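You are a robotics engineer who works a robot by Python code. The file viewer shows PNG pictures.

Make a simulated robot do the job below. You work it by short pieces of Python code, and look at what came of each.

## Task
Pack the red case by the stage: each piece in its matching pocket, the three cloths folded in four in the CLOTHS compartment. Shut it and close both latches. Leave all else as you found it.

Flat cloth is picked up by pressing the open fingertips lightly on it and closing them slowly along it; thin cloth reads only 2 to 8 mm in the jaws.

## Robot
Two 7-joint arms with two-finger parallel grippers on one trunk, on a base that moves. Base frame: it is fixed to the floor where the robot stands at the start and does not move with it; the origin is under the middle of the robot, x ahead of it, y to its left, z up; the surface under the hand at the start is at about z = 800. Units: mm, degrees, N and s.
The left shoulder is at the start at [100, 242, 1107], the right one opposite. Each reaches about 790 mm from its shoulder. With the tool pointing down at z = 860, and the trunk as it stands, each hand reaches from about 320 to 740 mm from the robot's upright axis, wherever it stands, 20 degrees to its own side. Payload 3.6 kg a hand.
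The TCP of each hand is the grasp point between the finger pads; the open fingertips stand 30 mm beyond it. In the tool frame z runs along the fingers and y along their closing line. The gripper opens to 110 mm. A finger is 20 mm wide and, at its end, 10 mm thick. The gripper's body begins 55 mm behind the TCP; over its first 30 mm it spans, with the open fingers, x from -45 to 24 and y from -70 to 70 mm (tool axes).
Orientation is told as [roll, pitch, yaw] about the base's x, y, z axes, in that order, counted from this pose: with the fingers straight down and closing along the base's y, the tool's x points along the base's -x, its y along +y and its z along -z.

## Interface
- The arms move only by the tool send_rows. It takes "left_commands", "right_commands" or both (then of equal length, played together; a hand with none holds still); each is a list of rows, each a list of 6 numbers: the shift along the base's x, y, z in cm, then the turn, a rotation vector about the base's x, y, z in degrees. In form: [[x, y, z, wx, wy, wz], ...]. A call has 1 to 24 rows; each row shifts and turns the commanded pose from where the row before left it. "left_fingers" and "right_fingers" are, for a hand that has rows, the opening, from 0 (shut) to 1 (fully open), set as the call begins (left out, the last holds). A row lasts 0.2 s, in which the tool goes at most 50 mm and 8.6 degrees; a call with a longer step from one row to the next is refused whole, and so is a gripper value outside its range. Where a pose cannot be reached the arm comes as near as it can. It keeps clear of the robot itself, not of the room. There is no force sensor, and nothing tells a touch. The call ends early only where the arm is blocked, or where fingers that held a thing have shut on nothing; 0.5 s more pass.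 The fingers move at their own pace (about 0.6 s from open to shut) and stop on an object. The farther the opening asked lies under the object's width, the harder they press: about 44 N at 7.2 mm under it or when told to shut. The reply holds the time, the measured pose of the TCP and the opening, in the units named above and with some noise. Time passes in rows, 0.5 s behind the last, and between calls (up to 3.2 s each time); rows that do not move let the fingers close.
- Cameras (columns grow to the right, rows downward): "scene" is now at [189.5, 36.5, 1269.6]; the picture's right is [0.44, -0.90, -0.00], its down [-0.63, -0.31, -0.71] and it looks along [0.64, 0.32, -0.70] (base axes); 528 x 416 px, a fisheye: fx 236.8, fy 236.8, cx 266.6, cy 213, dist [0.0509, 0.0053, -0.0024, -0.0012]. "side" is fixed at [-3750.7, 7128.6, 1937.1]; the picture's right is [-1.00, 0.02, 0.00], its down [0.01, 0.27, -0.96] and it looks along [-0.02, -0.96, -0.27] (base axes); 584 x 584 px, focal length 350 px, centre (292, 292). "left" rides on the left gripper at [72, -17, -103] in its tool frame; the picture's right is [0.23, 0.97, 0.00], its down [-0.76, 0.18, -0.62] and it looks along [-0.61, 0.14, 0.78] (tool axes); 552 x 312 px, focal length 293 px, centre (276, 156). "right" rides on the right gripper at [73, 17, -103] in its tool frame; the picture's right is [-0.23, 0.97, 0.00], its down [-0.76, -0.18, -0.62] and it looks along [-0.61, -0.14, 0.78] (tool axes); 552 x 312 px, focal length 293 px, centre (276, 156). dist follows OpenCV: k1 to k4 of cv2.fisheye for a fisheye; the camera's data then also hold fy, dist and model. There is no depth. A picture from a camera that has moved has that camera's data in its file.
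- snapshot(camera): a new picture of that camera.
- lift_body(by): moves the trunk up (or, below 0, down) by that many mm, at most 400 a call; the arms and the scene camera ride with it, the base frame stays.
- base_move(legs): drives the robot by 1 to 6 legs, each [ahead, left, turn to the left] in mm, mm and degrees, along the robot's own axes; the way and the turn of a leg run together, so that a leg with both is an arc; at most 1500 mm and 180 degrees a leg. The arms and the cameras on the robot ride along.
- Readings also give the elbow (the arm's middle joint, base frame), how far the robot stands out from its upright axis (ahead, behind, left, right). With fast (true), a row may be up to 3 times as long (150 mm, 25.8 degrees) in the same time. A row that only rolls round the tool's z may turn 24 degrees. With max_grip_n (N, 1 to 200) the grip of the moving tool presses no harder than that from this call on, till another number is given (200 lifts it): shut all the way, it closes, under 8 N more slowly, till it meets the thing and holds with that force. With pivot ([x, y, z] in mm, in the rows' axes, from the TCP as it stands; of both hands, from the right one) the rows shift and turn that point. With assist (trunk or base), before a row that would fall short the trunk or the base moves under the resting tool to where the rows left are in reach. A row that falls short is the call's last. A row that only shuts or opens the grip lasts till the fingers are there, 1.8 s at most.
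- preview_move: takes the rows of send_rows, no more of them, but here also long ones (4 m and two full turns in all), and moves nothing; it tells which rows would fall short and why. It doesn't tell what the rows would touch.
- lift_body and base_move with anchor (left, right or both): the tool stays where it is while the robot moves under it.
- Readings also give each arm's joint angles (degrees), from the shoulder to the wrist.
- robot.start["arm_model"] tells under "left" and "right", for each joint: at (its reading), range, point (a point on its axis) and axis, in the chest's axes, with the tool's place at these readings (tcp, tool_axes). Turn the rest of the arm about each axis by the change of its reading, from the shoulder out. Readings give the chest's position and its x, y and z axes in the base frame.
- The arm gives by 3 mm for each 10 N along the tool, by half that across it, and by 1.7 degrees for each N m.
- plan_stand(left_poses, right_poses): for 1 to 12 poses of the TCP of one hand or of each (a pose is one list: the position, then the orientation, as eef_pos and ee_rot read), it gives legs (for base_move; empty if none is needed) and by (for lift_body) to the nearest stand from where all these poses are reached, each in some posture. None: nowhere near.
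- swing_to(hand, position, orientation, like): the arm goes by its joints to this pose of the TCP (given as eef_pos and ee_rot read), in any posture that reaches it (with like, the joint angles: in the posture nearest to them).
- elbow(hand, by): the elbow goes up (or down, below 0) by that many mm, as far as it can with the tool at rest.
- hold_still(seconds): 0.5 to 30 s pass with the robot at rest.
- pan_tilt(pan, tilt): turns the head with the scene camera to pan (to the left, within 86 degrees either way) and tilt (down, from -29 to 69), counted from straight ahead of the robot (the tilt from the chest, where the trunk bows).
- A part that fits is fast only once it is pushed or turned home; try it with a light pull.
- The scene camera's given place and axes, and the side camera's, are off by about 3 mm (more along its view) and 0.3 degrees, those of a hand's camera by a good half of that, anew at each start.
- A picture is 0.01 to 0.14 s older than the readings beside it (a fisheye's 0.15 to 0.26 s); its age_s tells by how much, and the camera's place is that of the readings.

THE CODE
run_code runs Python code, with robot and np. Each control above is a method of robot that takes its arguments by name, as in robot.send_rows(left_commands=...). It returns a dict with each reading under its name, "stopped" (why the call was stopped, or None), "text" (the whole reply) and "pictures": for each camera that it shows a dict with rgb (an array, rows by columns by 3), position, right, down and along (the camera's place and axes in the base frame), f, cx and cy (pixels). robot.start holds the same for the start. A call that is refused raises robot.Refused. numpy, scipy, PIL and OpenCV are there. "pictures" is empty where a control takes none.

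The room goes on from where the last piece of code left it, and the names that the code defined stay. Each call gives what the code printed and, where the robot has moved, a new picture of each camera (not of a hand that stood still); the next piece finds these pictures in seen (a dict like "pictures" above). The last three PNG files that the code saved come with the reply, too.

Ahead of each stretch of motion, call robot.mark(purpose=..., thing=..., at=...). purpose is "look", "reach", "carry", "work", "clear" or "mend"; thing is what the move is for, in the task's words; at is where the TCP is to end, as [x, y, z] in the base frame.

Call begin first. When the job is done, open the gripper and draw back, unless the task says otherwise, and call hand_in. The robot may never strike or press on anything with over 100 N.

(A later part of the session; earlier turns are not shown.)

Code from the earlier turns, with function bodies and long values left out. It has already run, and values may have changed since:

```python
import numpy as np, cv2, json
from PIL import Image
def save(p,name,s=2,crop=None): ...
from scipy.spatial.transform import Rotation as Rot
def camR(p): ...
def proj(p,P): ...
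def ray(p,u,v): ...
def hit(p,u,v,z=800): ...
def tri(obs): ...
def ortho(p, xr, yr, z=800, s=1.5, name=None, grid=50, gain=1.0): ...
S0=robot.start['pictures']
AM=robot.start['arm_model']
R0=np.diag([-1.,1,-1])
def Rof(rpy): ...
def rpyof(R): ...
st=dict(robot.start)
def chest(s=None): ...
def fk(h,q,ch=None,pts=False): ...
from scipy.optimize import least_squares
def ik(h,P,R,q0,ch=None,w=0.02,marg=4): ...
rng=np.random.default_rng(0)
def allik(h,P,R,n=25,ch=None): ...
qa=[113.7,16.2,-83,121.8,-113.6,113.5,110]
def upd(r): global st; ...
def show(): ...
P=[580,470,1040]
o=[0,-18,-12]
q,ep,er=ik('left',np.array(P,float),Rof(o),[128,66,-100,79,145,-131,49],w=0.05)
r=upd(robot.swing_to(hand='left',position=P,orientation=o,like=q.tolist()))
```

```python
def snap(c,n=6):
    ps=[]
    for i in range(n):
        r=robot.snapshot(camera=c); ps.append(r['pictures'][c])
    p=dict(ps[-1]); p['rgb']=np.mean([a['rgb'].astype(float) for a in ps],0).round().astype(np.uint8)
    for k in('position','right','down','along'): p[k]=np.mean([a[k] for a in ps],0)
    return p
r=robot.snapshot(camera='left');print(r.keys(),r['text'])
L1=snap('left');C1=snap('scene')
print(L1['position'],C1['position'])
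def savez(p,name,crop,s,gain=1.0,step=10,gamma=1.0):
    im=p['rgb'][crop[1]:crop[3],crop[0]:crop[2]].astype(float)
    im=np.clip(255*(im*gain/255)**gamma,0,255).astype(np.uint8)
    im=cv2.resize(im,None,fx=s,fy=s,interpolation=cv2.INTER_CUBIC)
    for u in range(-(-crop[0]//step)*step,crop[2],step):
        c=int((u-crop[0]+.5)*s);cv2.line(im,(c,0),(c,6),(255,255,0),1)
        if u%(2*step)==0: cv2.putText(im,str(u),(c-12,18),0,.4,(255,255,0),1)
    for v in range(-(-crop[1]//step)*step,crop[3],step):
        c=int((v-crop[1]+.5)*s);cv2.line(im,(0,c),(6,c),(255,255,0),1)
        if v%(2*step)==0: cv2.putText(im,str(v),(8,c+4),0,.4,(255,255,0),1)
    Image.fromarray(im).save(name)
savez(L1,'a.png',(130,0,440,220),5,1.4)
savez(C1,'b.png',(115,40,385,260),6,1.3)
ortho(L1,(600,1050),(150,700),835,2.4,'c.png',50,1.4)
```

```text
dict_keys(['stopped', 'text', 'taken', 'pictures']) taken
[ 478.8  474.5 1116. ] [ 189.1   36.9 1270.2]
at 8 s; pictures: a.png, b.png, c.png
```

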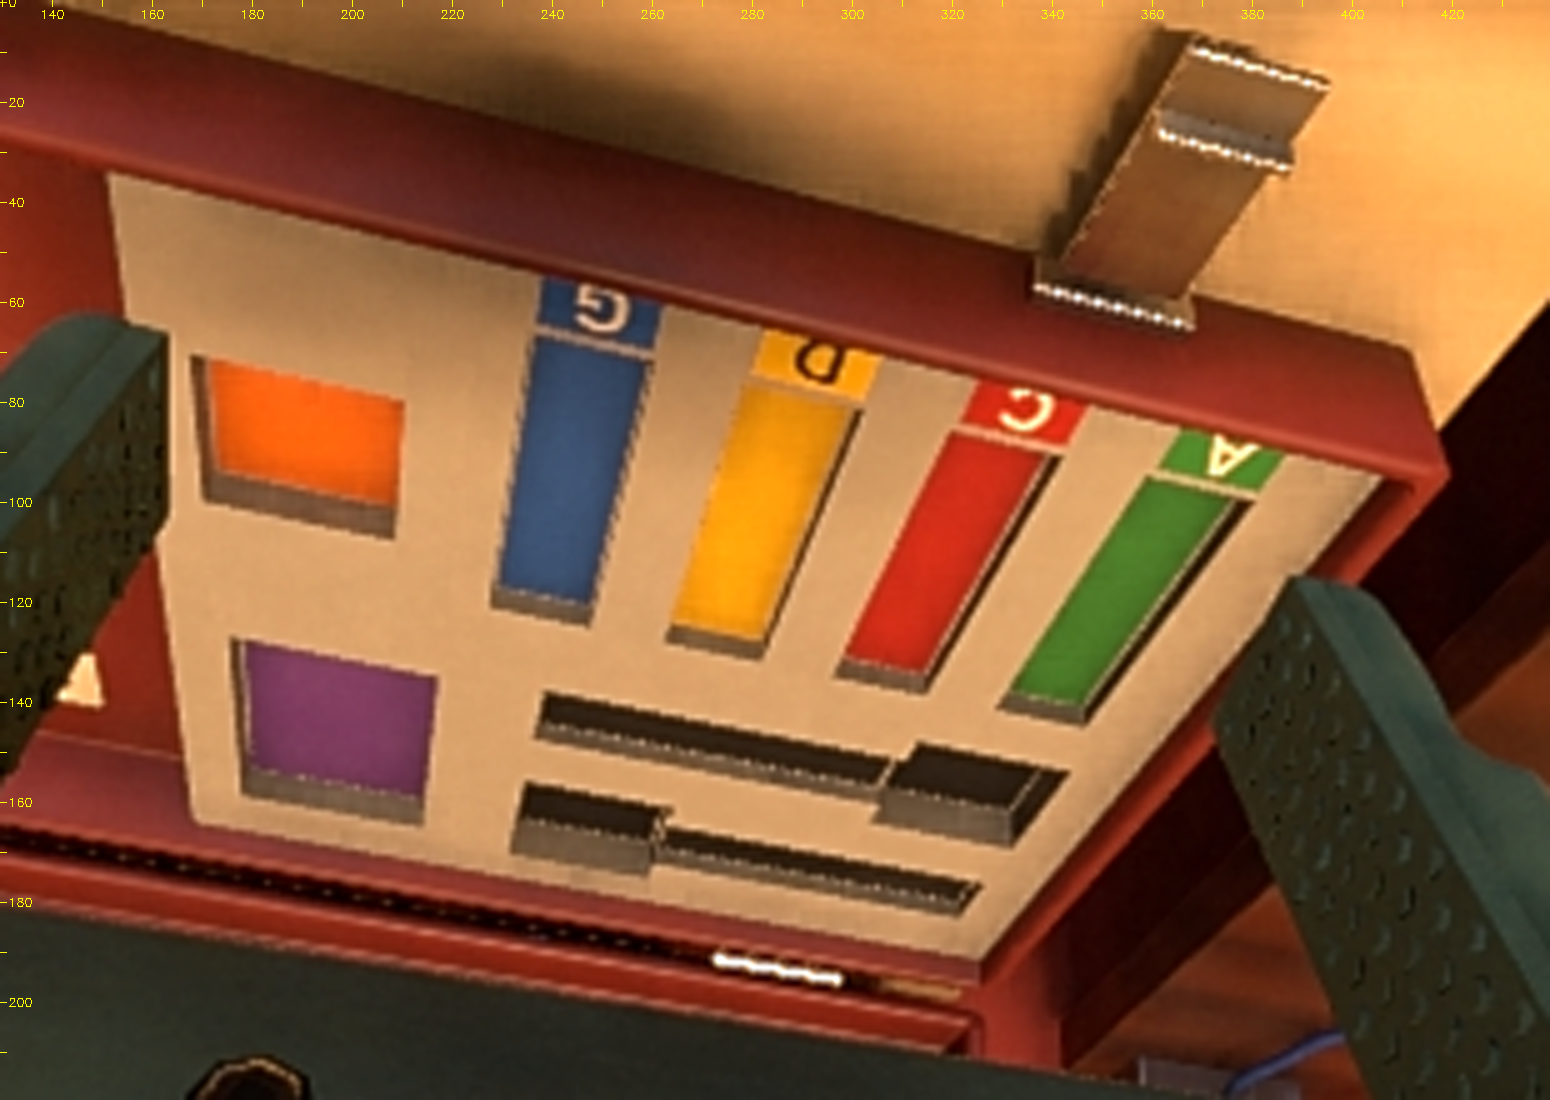

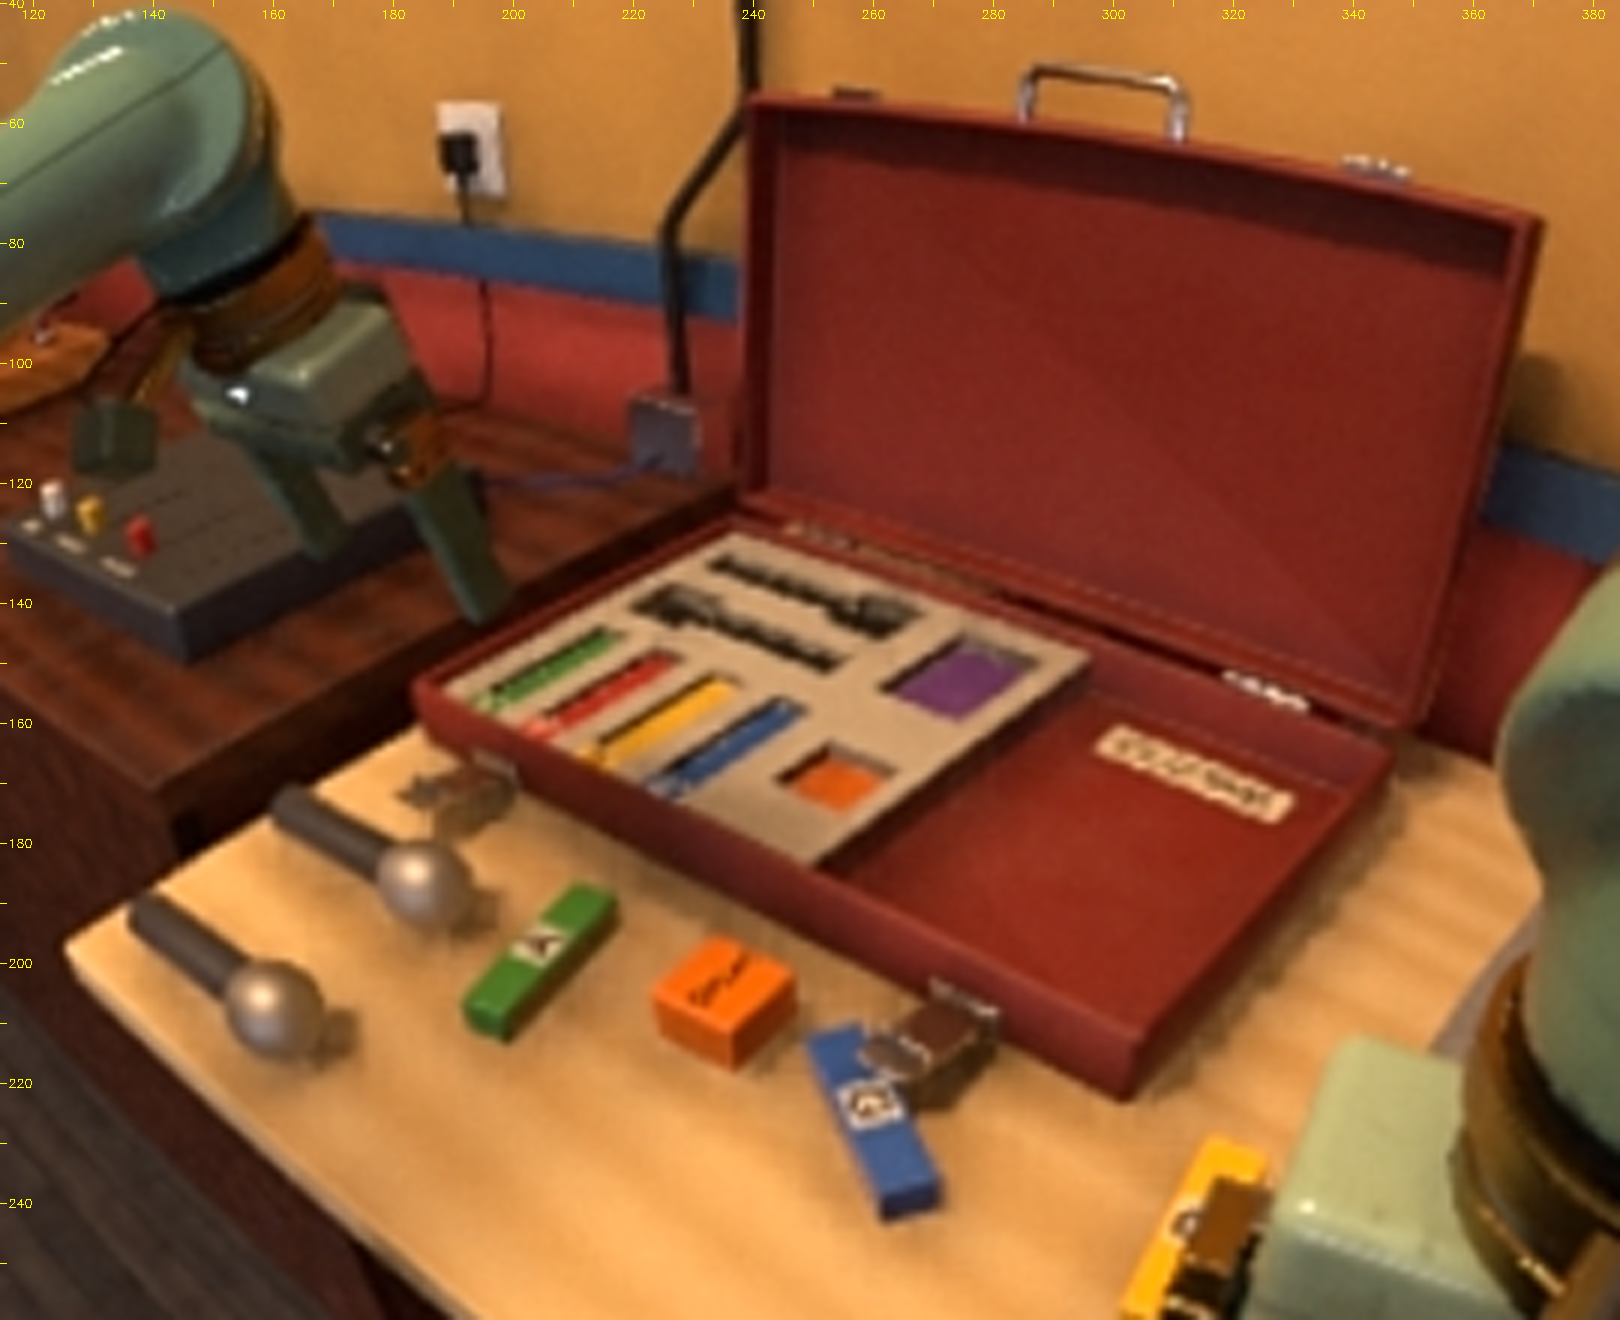

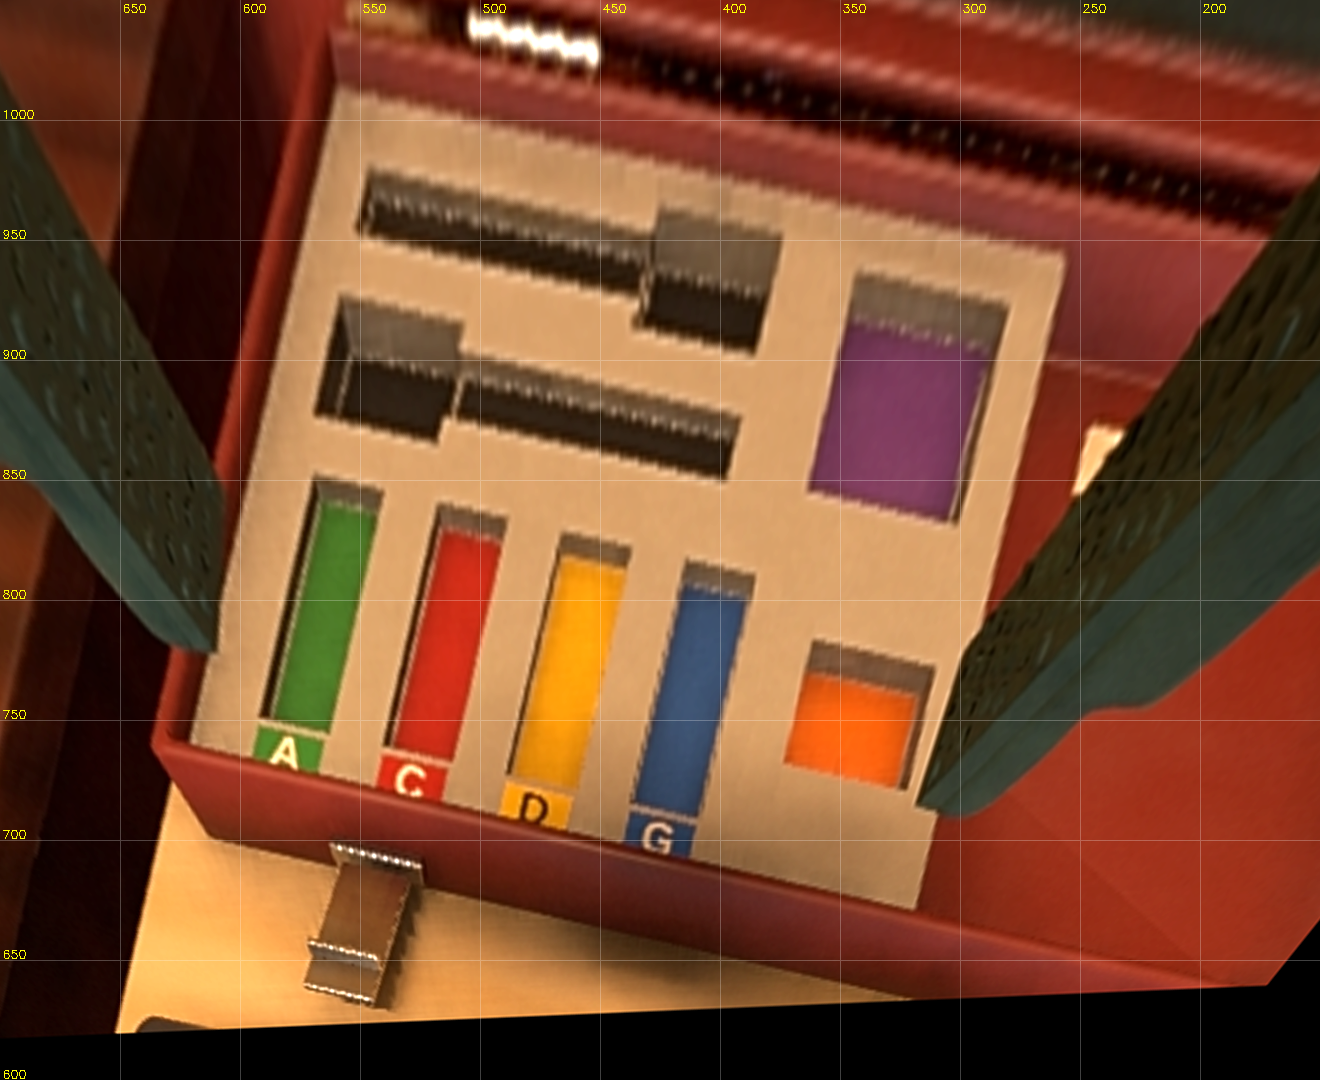

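```python
for p in (L1,S0['left'],S0['right']): p['cx']=275.5;p['cy']=155.5
_snap=snap
def snap(c,n=6):
    p=_snap(c,n)
    if c in('left','right'): p['cx']=275.5;p['cy']=155.5
    return p
def zp(crop,s): return lambda a,b:(crop[0]+a/s-.5,crop[1]+b/s-.5)
l=zp((130,0),5);c=zp((115,40),6)
F={'or nr':((192,355),(843,813)),'or nl':((404,402),(776,779)),'or fl':((394,540),(832,744)),'or fr':((204,500),(896,771)),
'pu nr':((232,637),(960,722)),'pu nl':((438,677),(879,684)),'pu fl':((423,826),(958,633)),'pu fr':((242,793),(1041,662)),
'foam fr':((192,822),(1091,655)),'foam fl':((980,960),(737,533)),'rim nl':((1449,472),(412,683)),'bot nl':((1410,348),(428,728)),
'G fl':((591,628),(783,697)),'G fr':((490,607),(808,709)),'hingeL':((778,968),(822,541))}
for k,(a,b) in F.items():
    X,e=tri([(L1,*l(*a)),(C1,*c(*b))]);print(k,X.round(1),e)
L0=S0['left']
savez(L0,'a.png',(30,60,460,220),3.6,1.3)
print(hit(C1,*c(63,947)),hit(C1,*c(1126,1102)),hit(C1,*c(428,728)))
```

```text
or nr [706.3 331.8 848.9] [array([ 0.4, -2. ]), array([ 0.4, -0.7])]
or nl [719.  379.4 847.8] [array([ 0.3, -1.6]), array([ 0.3, -0.5])]
or fl [763.4 369.2 849.1] [array([ 0.5, -2.9]), array([ 0.5, -1.1])]
or fr [749.3 323.  852.6] [array([ 0.4, -2.5]), array([ 0.4, -1. ])]
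pu nr [807.8 313.6 851.9] [array([ 0.2, -1.4]), array([ 0.2, -0.6])]
pu nl [821.7 371.7 852.8] [array([ 0.1, -0.7]), array([ 0.1, -0.3])]
pu fl [895.8 355.6 856.8] [array([ 0.2, -1.9]), array([ 0.2, -0.9])]
pu fr [884.3 296.7 856.5] [array([ 0.2, -1.4]), array([ 0.2, -0.6])]
foam fr [905.5 273.3 856.5] [array([ 0.1, -1.1]), array([ 0.1, -0.5])]
foam fl [956.1 551.4 861.9] [array([ 0.1, -2. ]), array([ 0.2, -0.9])]
rim nl [705.3 621.1 862.5] [array([ 2.7, -5.1]), array([ 1. , -1.3])]
bot nl [701.5 615.6 830.8] [array([ 1.4, -2.1]), array([ 0.5, -0.5])]
G fl [795.4 419.3 849. ] [array([ 0.5, -2.6]), array([ 0.4, -1. ])]
G fr [780.3 393.7 855.9] [array([ 0.5, -2.8]), array([ 0.4, -1.1])]
hingeL [946.1 477.9 874.6] [array([ 0.1, -2.5]), array([ 0.2, -1.1])]
[469.23160195 713.82774413 800.        ] [622.78571964 143.89821771 800.        ] [733.61017402 655.50484684 800.        ]
at 8 s; pictures: a.png
```

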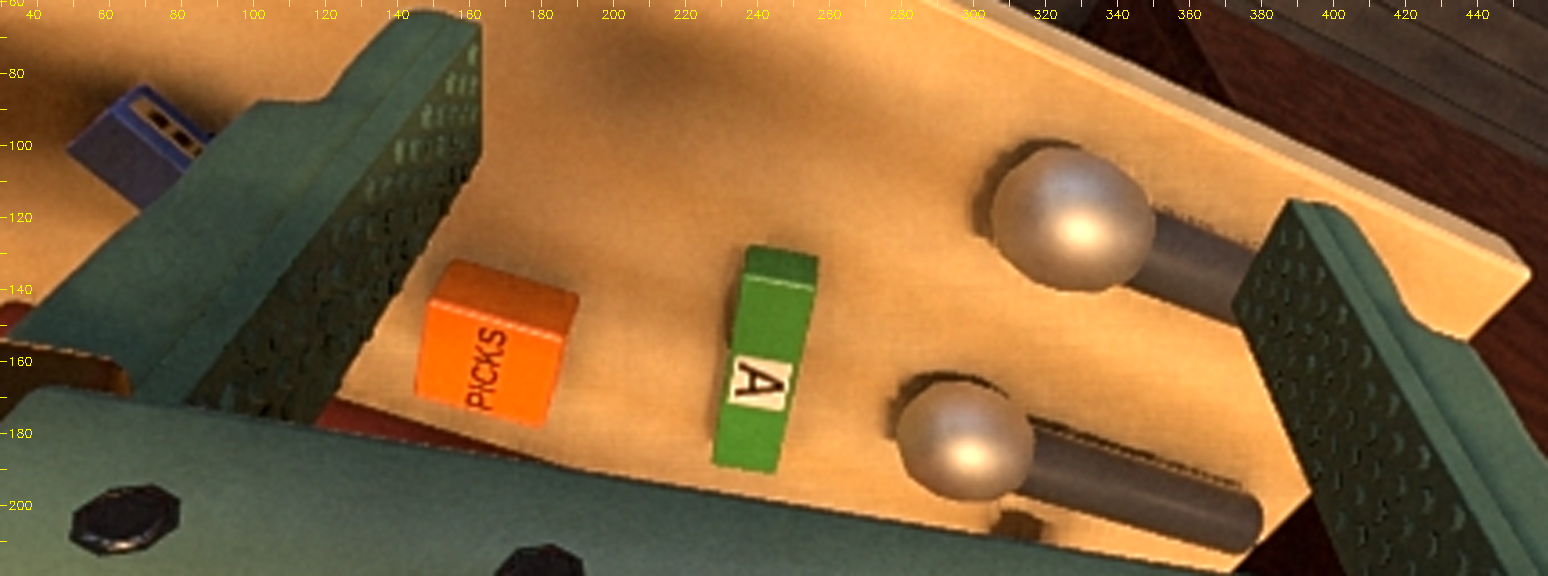

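```python
robot.mark(purpose='look',thing='cloths and pieces on the right',at=st['right_eef_pos'])
r=upd(robot.pan_tilt(pan=-30,tilt=55))
C2=snap('scene');R1=snap('right')
savez(C2,'a.png',(0,0,528,416),3,1.3,20)
ortho(C2,(0,1050),(-900,500),800,1.1,'b.png',100,1.2)
SD=snap('side');savez(SD,'c.png',(10,200,150,330),10,1.2)
print(proj(SD,[[0,0,0],[0,0,800],[200,0,800],[-200,0,800],[320,0,800],[469,714,800]]))
```

```text
[[104.77086136 289.85808008]
 [ 99.04449774 251.7583809 ]
 [ 89.04709266 251.79359924]
 [109.02995002 251.72320467]
 [ 83.04290334 251.81475049]
 [ 53.17716512 258.12280747]]
at 10 s; pictures: scene, side, a.png, b.png, c.png
```

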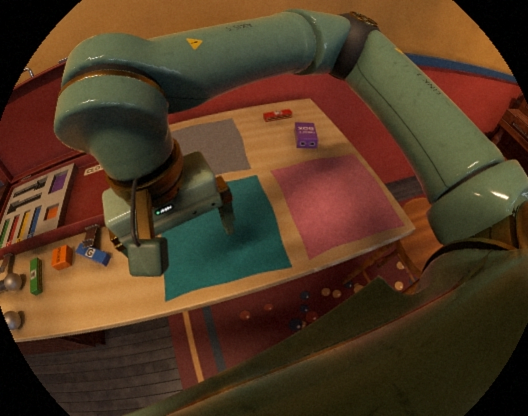

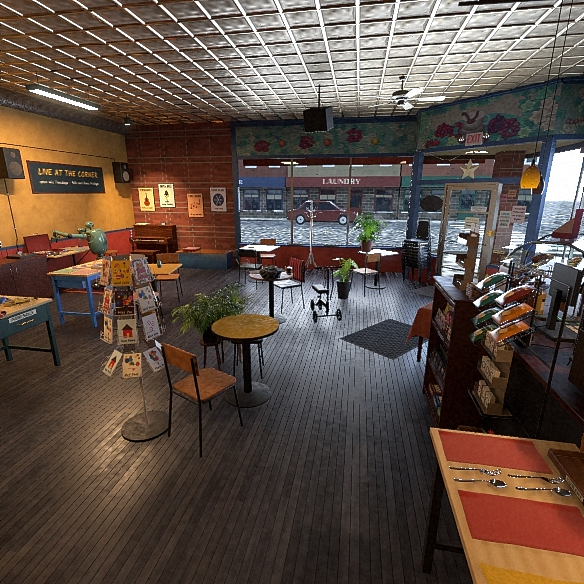

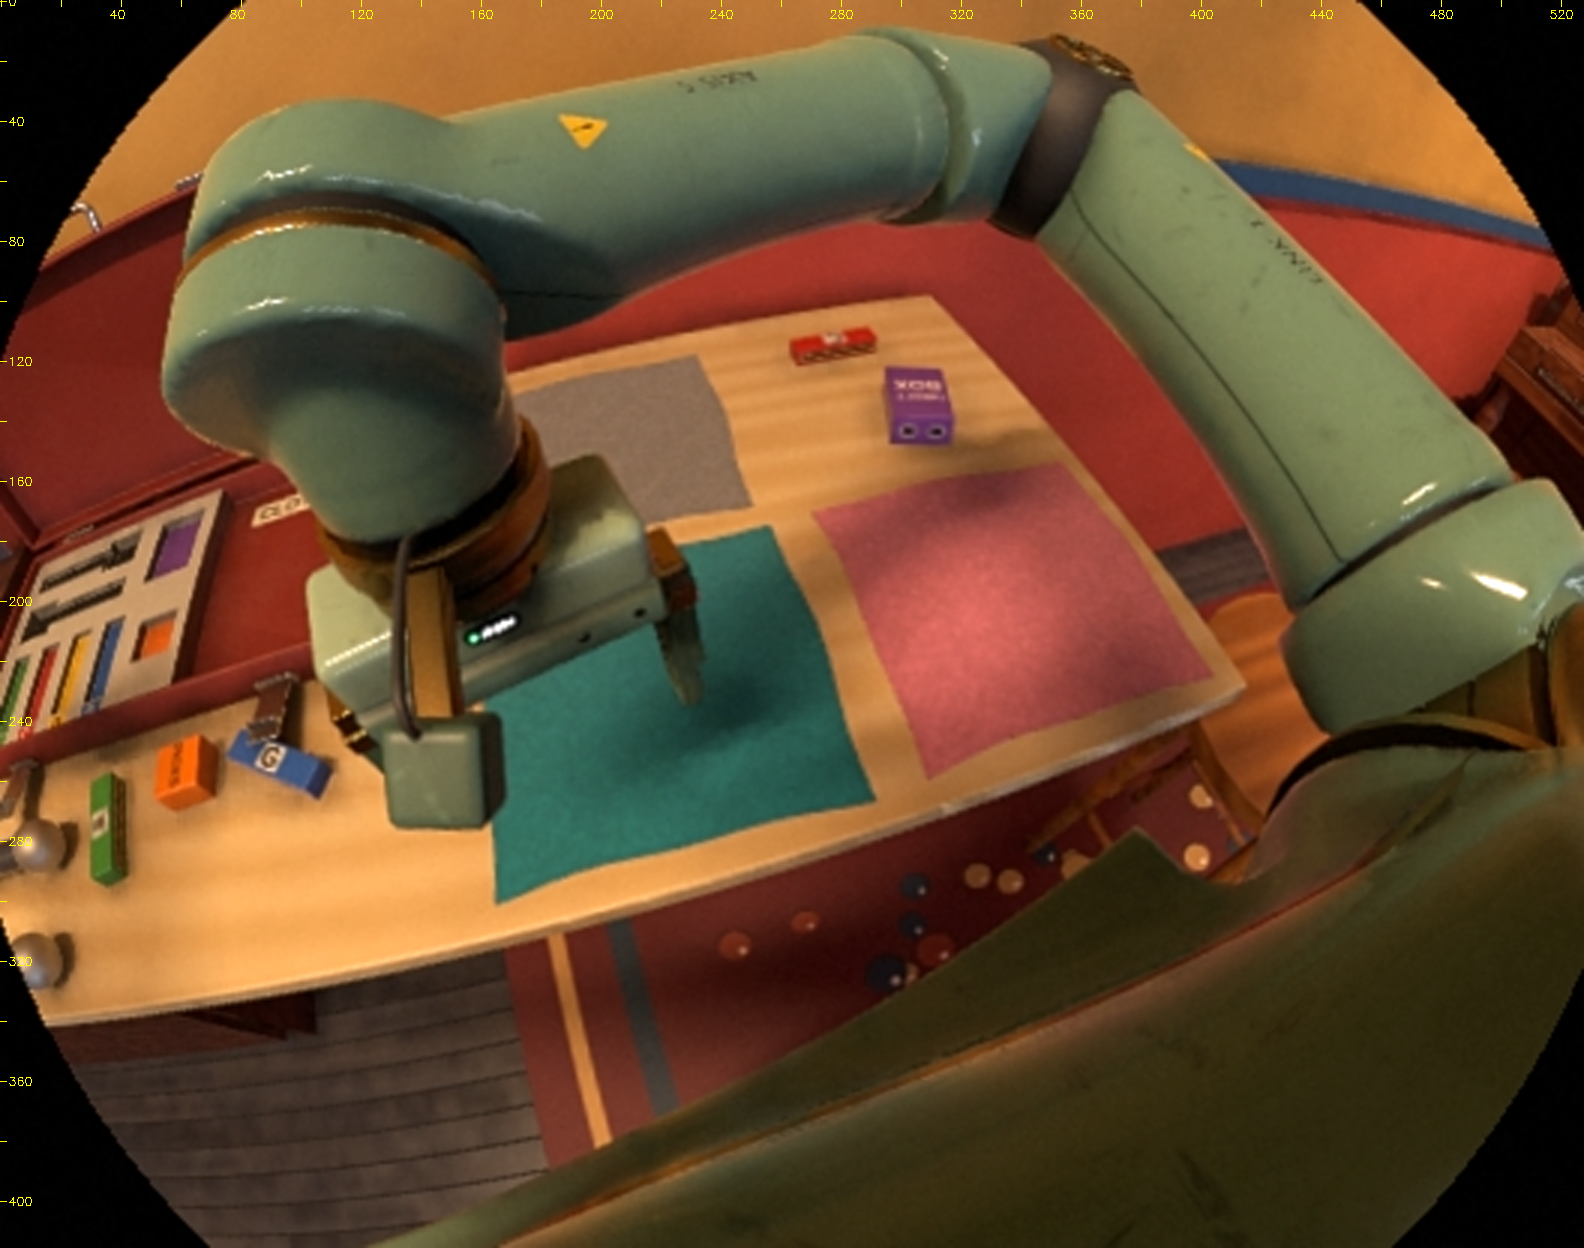

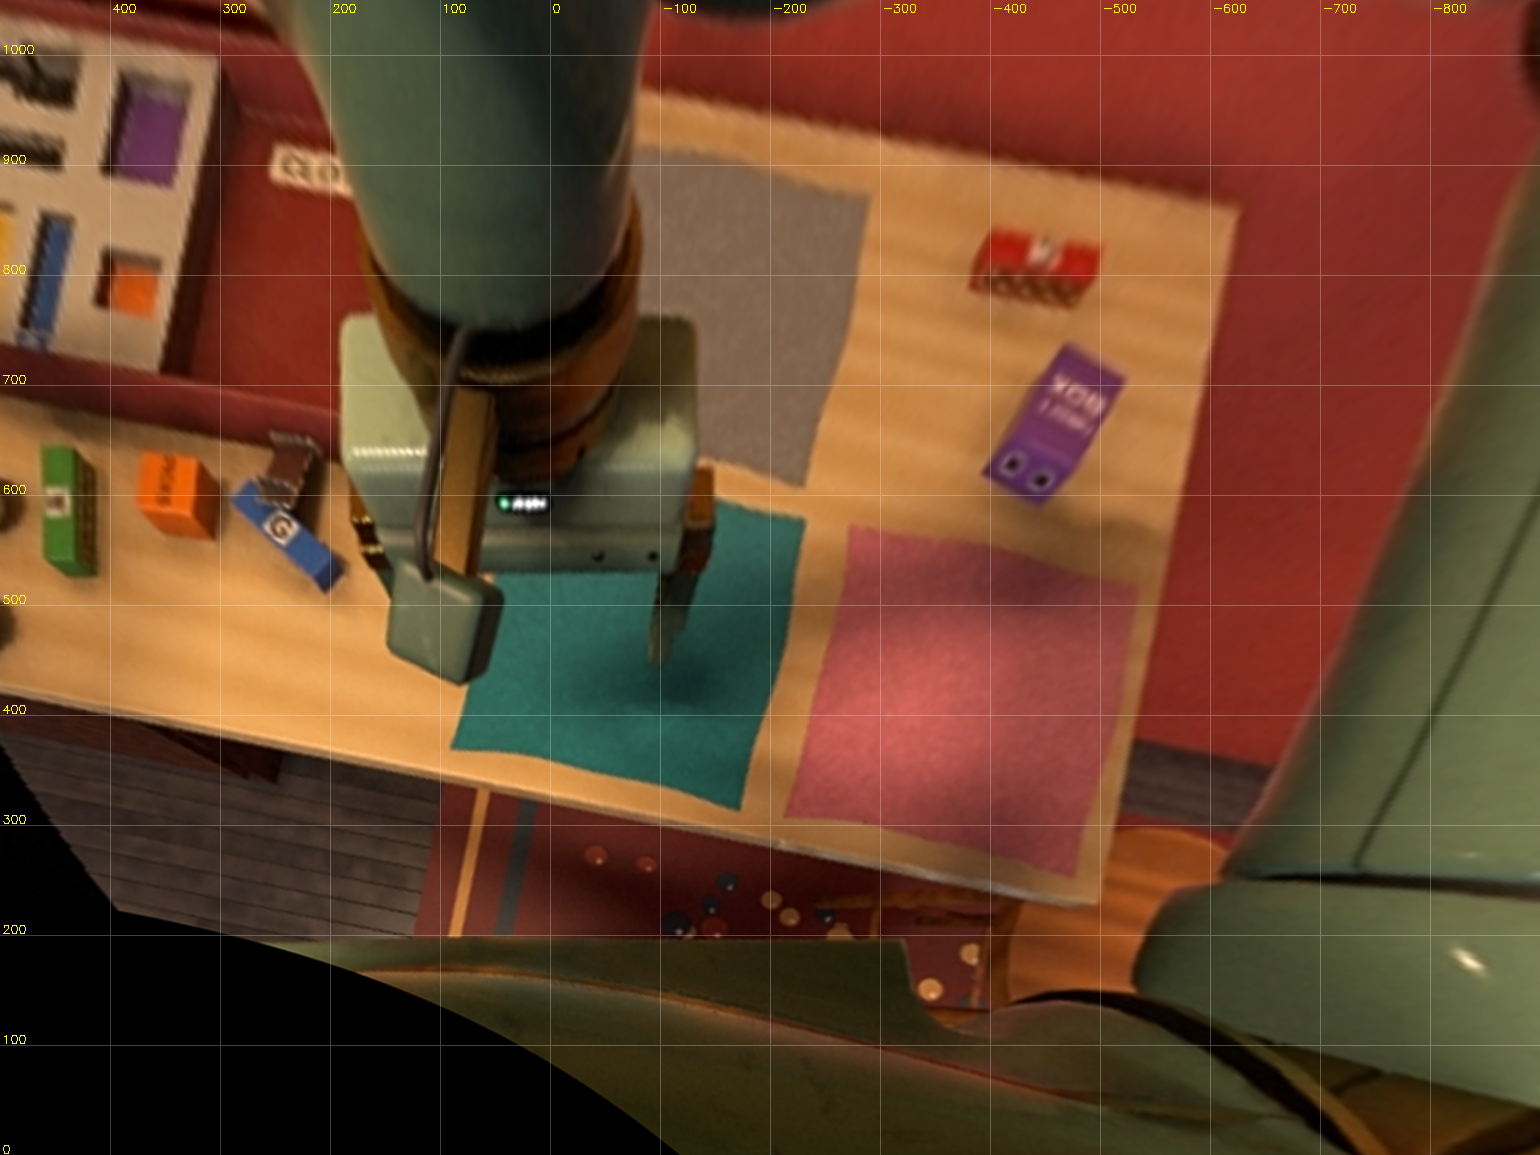

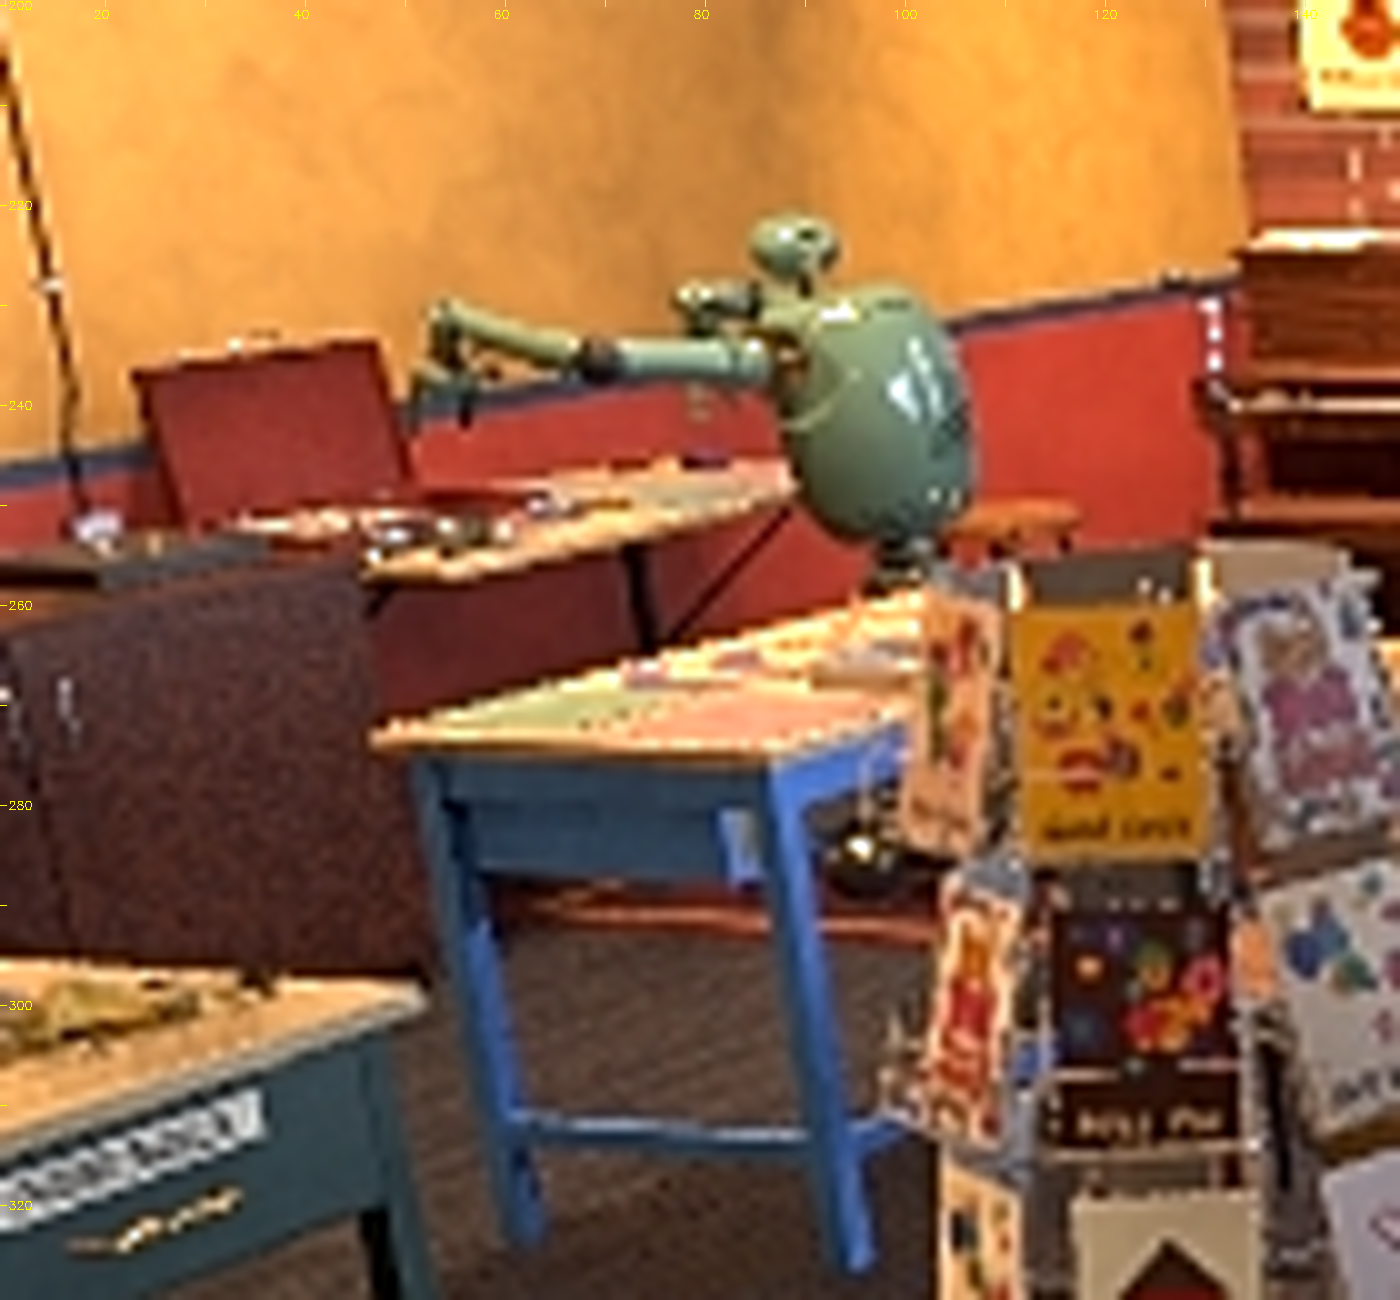

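```python
PSI=-11.4
def W(u,v,z=0):
    c,s=np.cos(np.radians(PSI)),np.sin(np.radians(PSI));return np.array([c*u-s*v,s*u+c*v,z])
def UV(P):
    c,s=np.cos(np.radians(PSI)),np.sin(np.radians(PSI));P=np.asarray(P,float);return np.array([c*P[0]+s*P[1],-s*P[0]+c*P[1],P[2] if len(P)>2 else 0])
def ps(**k):
    r=robot.plan_stand(**k);print(r['text'] if r else None)
ps(right_poses=[[790,-432,840,0,0,-100]])
ps(right_poses=[[790,-432,840,0,0,80]])
ps(left_poses=[[650,-445,850,0,0,-30]],right_poses=[[790,-432,840,0,0,80]])
ps(left_poses=[[930,440,870,0,0,-100],[490,560,840,0,0,-100]])
print(robot.preview_move(right_commands=[[44,-41,-16,0,0,0]])['text'])
print(robot.preview_move(left_commands=[[30,0,-16,0,18,0]])['text'])
savez(C2,'a.png',(330,150,528,320),7,1.6)
```

```text
legs: [[150.0, -75.0, 0.0], [0.0, 0.0, 30.0]]
by: 0.0
legs: [[150.0, -75.0, 0.0], [0.0, 0.0, 30.0]]
by: 0.0
legs: [[525.0, -975.0, 0.0], [0.0, 0.0, 60.0]]
by: -200.0
legs: [[225.0, 225.0, 0.0], [0.0, 0.0, -60.0]]
by: 0.0
right hand would fall short: row 1 (row 1: joint 7 at its end (1 is at the shoulder); short by 239.0 mm and 1.0 degrees; no clear posture reaches the last pose from here; it does with the base 100.0 mm ahead and 0.0 to the left and the trunk moved by -150.0; with assist the robot looks for a place from which the rows are in reach)
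left hand would fall short: row 1 (row 1: the arm is stretched; short by 219.0 mm and 11.0 degrees; no clear posture reaches the last pose from here; it does with the base 300.0 mm ahead and 0.0 to the left; with assist the robot looks for a place from which the rows are in reach)
at 10 s; pictures: scene, side, a.png
```

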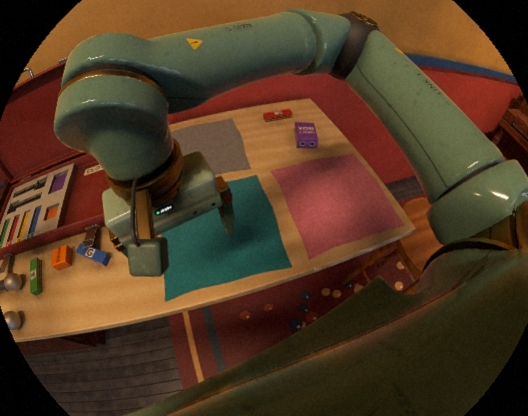

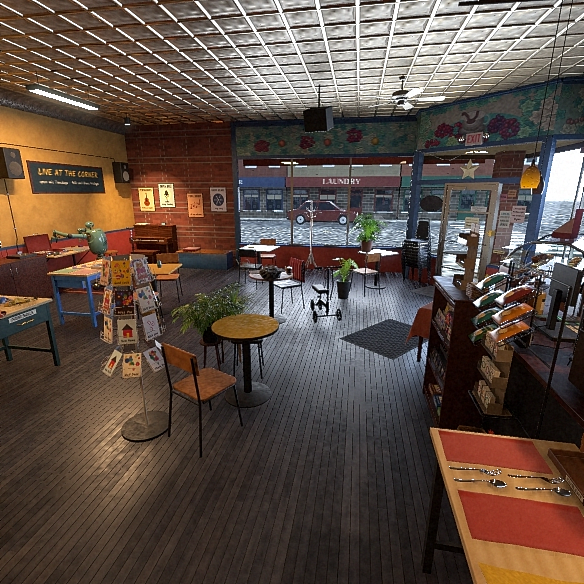

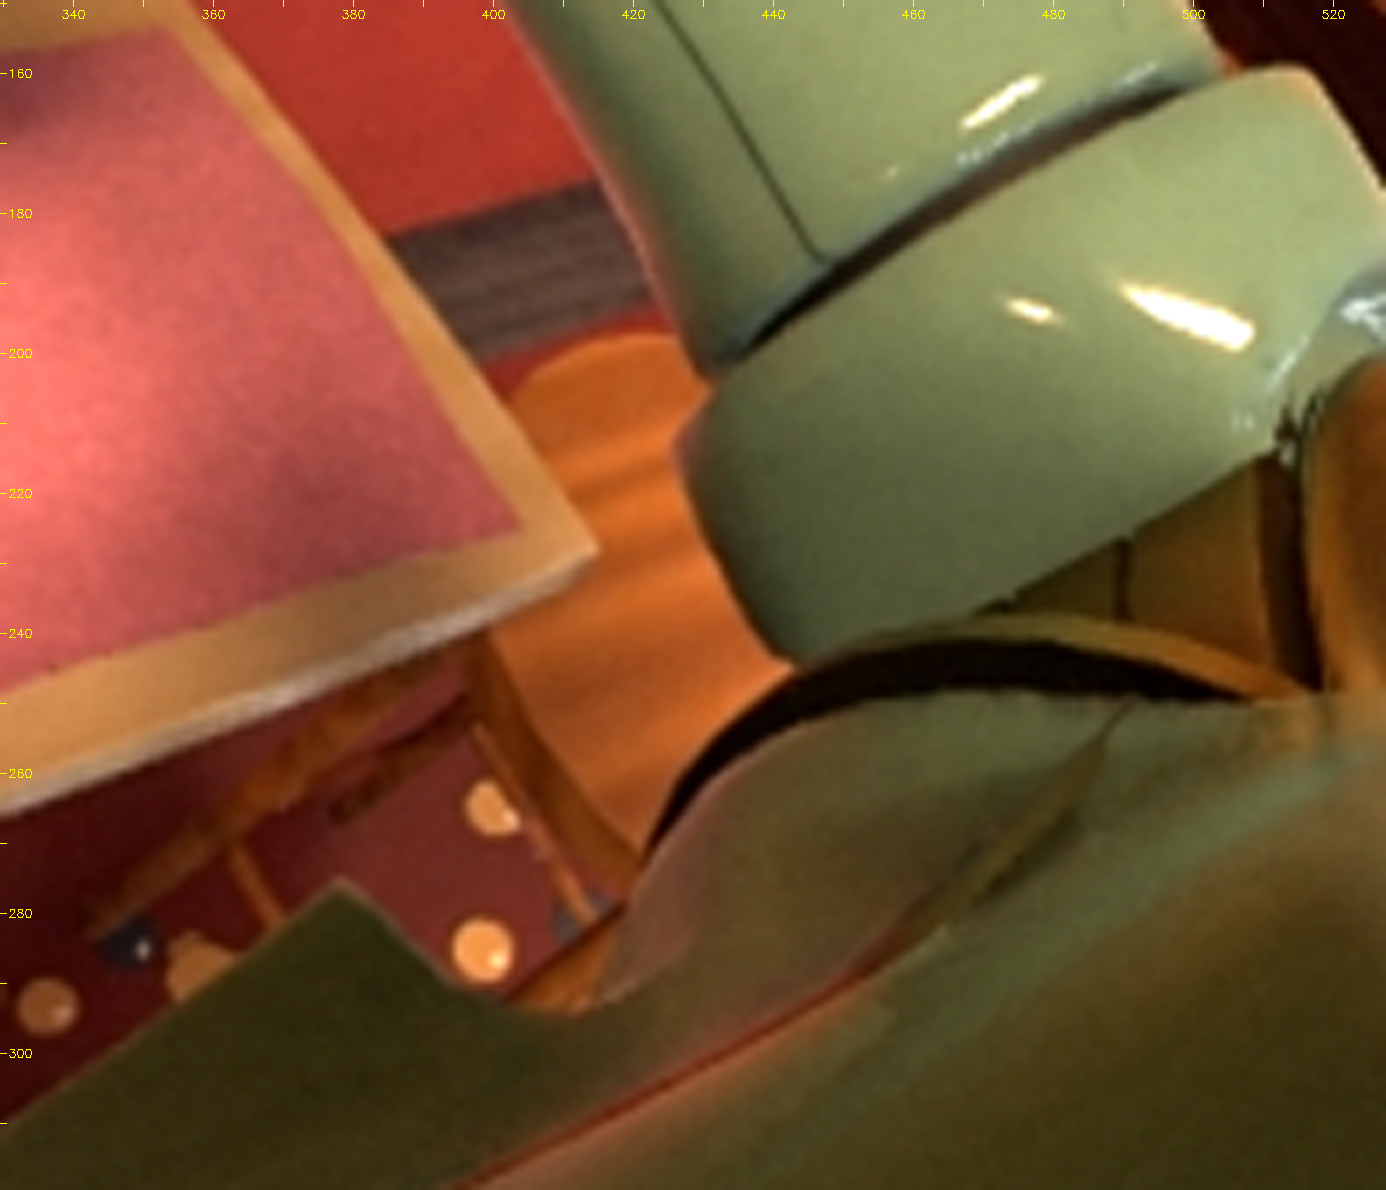

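```python
cur=np.array(st['right_eef_pos'])
for z in (840,700):
  for x in (660,690,720,750,780,810,840,870,900):
    d=(np.array([x,-242,z])-cur)/10
    t=robot.preview_move(right_commands=[[*d,0,0,25]])['text'];print(x,z,t[30:260])
print(hit(C2,343,281,0),hit(C2,397,240,650),hit(C2,420,197,650),hit(C2,420,272,650))
```

```text
660 840 ow 1 (row 1: joint 7 at its end (1 is at the shoulder); short by 107.0 mm and 7.0 degrees; another posture of the arm reaches the last pose; with assist the robot looks for a place from which the rows are in reach)
690 840 ow 1 (row 1: joint 7 at its end (1 is at the shoulder); short by 130.0 mm and 8.0 degrees; another posture of the arm reaches the last pose; with assist the robot looks for a place from which the rows are in reach)
720 840 ow 1 (row 1: joint 7 at its end (1 is at the shoulder); short by 158.0 mm and 9.0 degrees; the last pose is in reach with the trunk moved by -150.0 mm; with assist the robot looks for a place from which the rows are in reach)
750 840 ow 1 (row 1: joint 7 at its end (1 is at the shoulder); short by 182.0 mm and 10.0 degrees; the last pose is in reach with the trunk moved by -150.0 mm; with assist the robot looks for a place from which the rows are in reach)
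780 840 ow 1 (row 1: joint 7 at its end (1 is at the shoulder); short by 210.0 mm and 10.0 degrees; the last pose is in reach with the trunk moved by -200.0 mm; with assist the robot looks for a place from which the rows are in reach)
810 840 ow 1 (row 1: joint 7 at its end (1 is at the shoulder); short by 237.0 mm and 11.0 degrees; no clear posture reaches the last pose from here; it does with the base 100.0 mm ahead and 0.0 to the left and the trunk moved by -150.0; 
840 840 ow 1 (row 1: joint 7 at its end (1 is at the shoulder); short by 263.0 mm and 11.0 degrees; no clear posture reaches the last pose from here; it does with the base 200.0 mm ahead and 0.0 to the left; with assist the robot looks fo
870 840 ow 1 (row 1: joint 7 at its end (1 is at the shoulder); short by 291.0 mm and 12.0 degrees; no clear posture reaches the last pose from here; it does with the base 200.0 mm ahead and 0.0 to the left and the trunk moved by -150.0; 
900 840 ow 1 (row 1: joint 7 at its end (1 is at the shoulder); short by 317.0 mm and 14.0 degrees; no clear posture reaches the last pose from here; it does with the base 200.0 mm ahead and 0.0 to the left and the trunk moved by -150.0; 
660 700 ow 1 (row 1: joint 7 at its end (1 is at the shoulder); short by 108.0 mm and 6.0 degrees; another posture of the arm reaches the last pose; with assist the robot looks for a place from which the rows are in reach)
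690 700 ow 1 (row 1: joint 7 at its end (1 is at the shoulder); short by 136.0 mm and 7.0 degrees; the last pose is in reach with the trunk moved by -100.0 mm; with assist the robot looks for a place from which the rows are in reach)
720 700 ow 1 (row 1: joint 7 at its end (1 is at the shoulder); short by 163.0 mm and 8.0 degrees; the last pose is in reach with the trunk moved by -150.0 mm; with assist the robot looks for a place from which the rows are in reach)
750 700 ow 1 (row 1: joint 7 at its end (1 is at the shoulder); short by 194.0 mm and 9.0 degrees; the last pose is in reach with the trunk moved by -200.0 mm; with assist the robot looks for a place from which the rows are in reach)
780 700 ow 1 (row 1: joint 7 at its end (1 is at the shoulder); short by 221.0 mm and 9.0 degrees; the last pose is in reach with the trunk moved by -200.0 mm; with assist the robot looks for a place from which the rows are in reach)
810 700 ow 1 (row 1: joint 7 at its end (1 is at the shoulder); short by 248.0 mm and 10.0 degrees; no clear posture reaches the last pose from here; it does with the base 100.0 mm ahead and 0.0 to the left and the trunk moved by -150.0; 
840 700 ow 1 (row 1: joint 7 at its end (1 is at the shoulder); short by 277.0 mm and 12.0 degrees; no clear posture reaches the last pose from here; it does with the base 200.0 mm ahead and 0.0 to the left and the trunk moved by -150.0; 
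870 700 ow 1 (row 1: joint 7 at its end (1 is at the shoulder); short by 304.0 mm and 12.0 degrees; no clear posture reaches the last pose from here; it does with the base 200.0 mm ahead and 0.0 to the left and the trunk moved by -150.0; 
900 700 ow 1 (row 1: joint 7 at its end (1 is at the shoulder); short by 331.0 mm and 13.0 degrees; no clear posture reaches the last pose from here; it does with the base 200.0 mm ahead and 0.0 to the left and the trunk moved by -150.0; 
[ 318.9468156  -614.89071478    0.        ] [ 250.62474879 -552.55603354  650.        ] [ 322.56198501 -783.96651907  650.        ] [ 127.28425503 -540.37732467  650.        ]
at 10 s; pictures: scene, side
```

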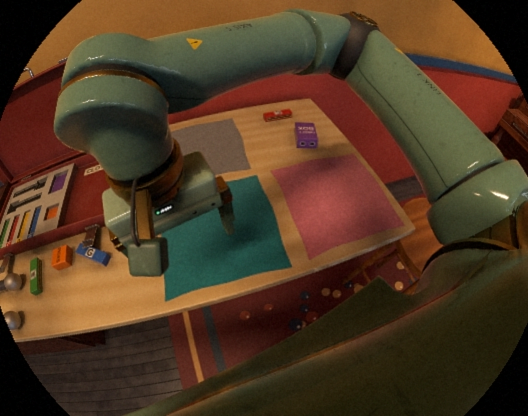

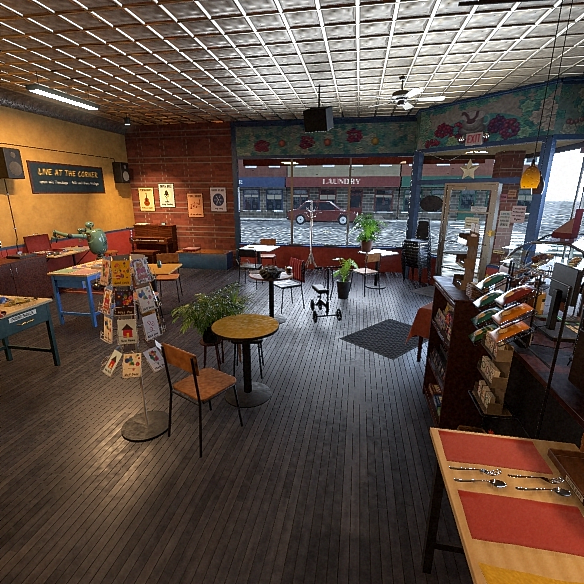

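```python
from scipy.spatial.transform import Slerp
from scipy.interpolate import PchipInterpolator
def pose(h): return np.array(st[h+'_eef_pos'],float),Rof(st[h+'_ee_rot'])
def mkpath(P0,Rr0,wps,vmax=45,wmax=8.0,n=None,rnd=25):
    """wps: list of (P, R or None). returns poses along a rounded path with eased timing"""
    Ps=[np.array(P0,float)];Rs=[Rr0]
    for P,R in wps:
        Ps.append(np.array(P,float));Rs.append(Rs[-1] if R is None else (Rof(R) if np.ndim(R)==1 else R))
    DP=[];DR=[];C=[];cum=0
    for i in range(len(Ps)-1):
        rv=Rot.from_matrix(Rs[i+1]@Rs[i].T).as_rotvec()
        c=max(np.linalg.norm(Ps[i+1]-Ps[i])/vmax,np.degrees(np.linalg.norm(rv))/wmax,1e-6)
        m=max(2,int(c*40))
        for t in np.arange(m)/m:
            DP.append(Ps[i]+t*(Ps[i+1]-Ps[i]));DR.append(Rot.from_rotvec(rv*t).as_matrix()@Rs[i]);C.append(cum+t*c)
        cum+=c
    DP.append(Ps[-1]);DR.append(Rs[-1]);C.append(cum);DP=np.array(DP);C=np.array(C)
    if rnd and len(wps)>1:
        w=rnd/vmax;D2=DP.copy()
        for i in range(len(C)):
            ww=min(w,C[i],cum-C[i]);k=np.abs(C-C[i])<=ww+1e-9;D2[i]=DP[k].mean(0)
        DP=D2
    N=n or int(np.ceil(cum+(1.5 if cum>1 else 1 if cum>.3 else 0)))
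    N=max(N,1)
    sp=np.ones(N)
    if N>=2: sp[-1]=.4
    if N>=3: sp[0]=.5
    if N>=5: sp[-2]=.75
    s=np.cumsum(sp)/sp.sum()*cum
    out=[]
    for x in s:
        i=min(np.searchsorted(C,x-1e-9),len(C)-1);out.append((DP[i],DR[i]))
    out[-1]=(Ps[-1],Rs[-1])
    return out
def torows(P0,Rr0,path):
    rows=[];P,R=P0,Rr0
    for p,r in path:
        rows.append([*((p-P)/10),*np.degrees(Rot.from_matrix(r@R.T).as_rotvec())]);P,R=p,r
    return [[float(x) for x in r] for r in rows]
CMD={}
def cmd(h): return CMD.get(h) or pose(h)
def plan(left=None,right=None,n=None,**kw):
    W_={h:w for h,w in(('left',left),('right',right)) if w}
    N=n or max(len(mkpath(*cmd(h),w,**kw)) for h,w in W_.items())
    paths={h:mkpath(*cmd(h),w,n=N,**kw) for h,w in W_.items()}
    return paths,{h:torows(*cmd(h),p) for h,p in paths.items()},N
def prev(left=None,right=None,**kw):
    paths,rows,N=plan(left,right,**kw)
    if N>24: paths,rows,N=plan(left,right,**{**kw,'n':24})
    t=robot.preview_move(**{h+'_commands':r for h,r in rows.items()})['text'];print(N,t);return t
def go(left=None,right=None,lf=None,rf=None,grip=None,quiet=False,**kw):
    paths,rows,N=plan(left,right,**kw)
    k=int(np.ceil(N/24));m=int(np.ceil(N/k))
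    for i in range(0,N,m):
        a={h+'_commands':r[i:i+m] for h,r in rows.items()}
        if lf is not None: a['left_fingers']=lf/110
        if rf is not None: a['right_fingers']=rf/110
        if grip: a['max_grip_n']=grip
        r=upd(robot.send_rows(**a))
        for h in rows: CMD[h]=paths[h][min(i+m,N)-1]
        if r.get('stopped'):
            print(r['text']);CMD.clear();return r
    if not quiet:
        for h in rows: print(h,st[h+'_eef_pos'],st[h+'_ee_rot'],'err',(np.array(st[h+'_eef_pos'])-CMD[h][0]).round(1),'w',st[h+'_grip_width'],'q',np.round(st[h+'_joint angles']).astype(int).tolist(),'t',st['time_s'])
    return r
prev(right=[([660,-242,860],[0,0,25])])
prev(right=[([660,-242,860],[0,0,0])])
prev(right=[([600,-242,860],[0,0,75])])
prev(right=[([600,-242,860],[0,0,-100])])
def chest_at(u,v,hd):
    Rz=Rot.from_euler('z',hd+PSI,degrees=True).as_matrix();c0,C0=np.array([81.,0,1115.3]),Rot.from_euler('y',13,degrees=True).as_matrix()
    return W(u,v)+Rz@c0,Rz@C0
QN={'left':[100,55,-90,80,118,-100,30],'right':[100,55,-90,80,-118,100,-30]}
def test(stand,h,name,u,v,z,yaw,tilt=0):
    R=Rot.from_euler('z',PSI,degrees=True).as_matrix()@Rot.from_euler('y',-tilt,degrees=True).as_matrix()@Rof([0,0,yaw])
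    q,ep,er=ik(h,W(u,v,z),R,QN[h],chest_at(*stand),w=0.03);print(stand,h,name,yaw,q.round(0),round(ep,1),round(er,1))
for yaw in(90,-90): test((140,-30,25),'right','C',860,-267,850,yaw)
test((140,-30,25),'left','D',523,189,850,10)
test((140,400,25),'right','Cp',660,680,900,0)
test((140,400,25),'left','Dp',655,625,900,0)
test((140,0,-40),'left','pur',725,-307,860,-15)
test((140,0,-40),'left','purp',790,500,920,0)
```

```text
11 right hand would fall short: row 8, 9, 10, 11 (row 8: joint 7 at its end (1 is at the shoulder); short by 19.0 mm and 1.0 degrees; another posture of the arm reaches the last pose; with assist the robot looks for a place from which the rows are in reach)
11 right hand would fall short: row 10, 11 (row 10: joint 7 at its end (1 is at the shoulder); short by 6.0 mm and 0.0 degrees; another posture of the arm reaches the last pose; with assist the robot looks for a place from which the rows are in reach)
11 right hand would fall short: row 6, 7, 8, 9, 10, 11 (row 6: joint 7 at its end (1 is at the shoulder); short by 16.0 mm and 3.0 degrees; another posture of the arm reaches the last pose; with assist the robot looks for a place from which the rows are in reach)
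14 every row is in reach
(140, -30, 25) right C 90 [  88.   62.  -79.   65. -128.  103.   86.] 0.0 0.0
(140, -30, 25) right C -90 [  99.   62.  -97.   65. -116.   95.  -91.] 0.0 0.0
(140, -30, 25) left D 10 [ 103.   19. -103.  107.  114.  -93.  101.] 0.0 0.0
(140, 400, 25) right Cp 0 [ 106.   -4. -100.   53. -113.  101. -130.] 0.1 0.0
(140, 400, 25) left Dp 0 [ 105.    4.  -98.   68.  127. -101.   71.] 0.0 0.0
(140, 0, -40) left pur -15 [ 101.   16. -100.   55.  124.  -97.   93.] 0.0 0.0
(140, 0, -40) left purp 0 [ 102.  107.  -89.   52.  126. -110.   20.] 0.0 0.0
at 10 s; pictures: scene, side
```

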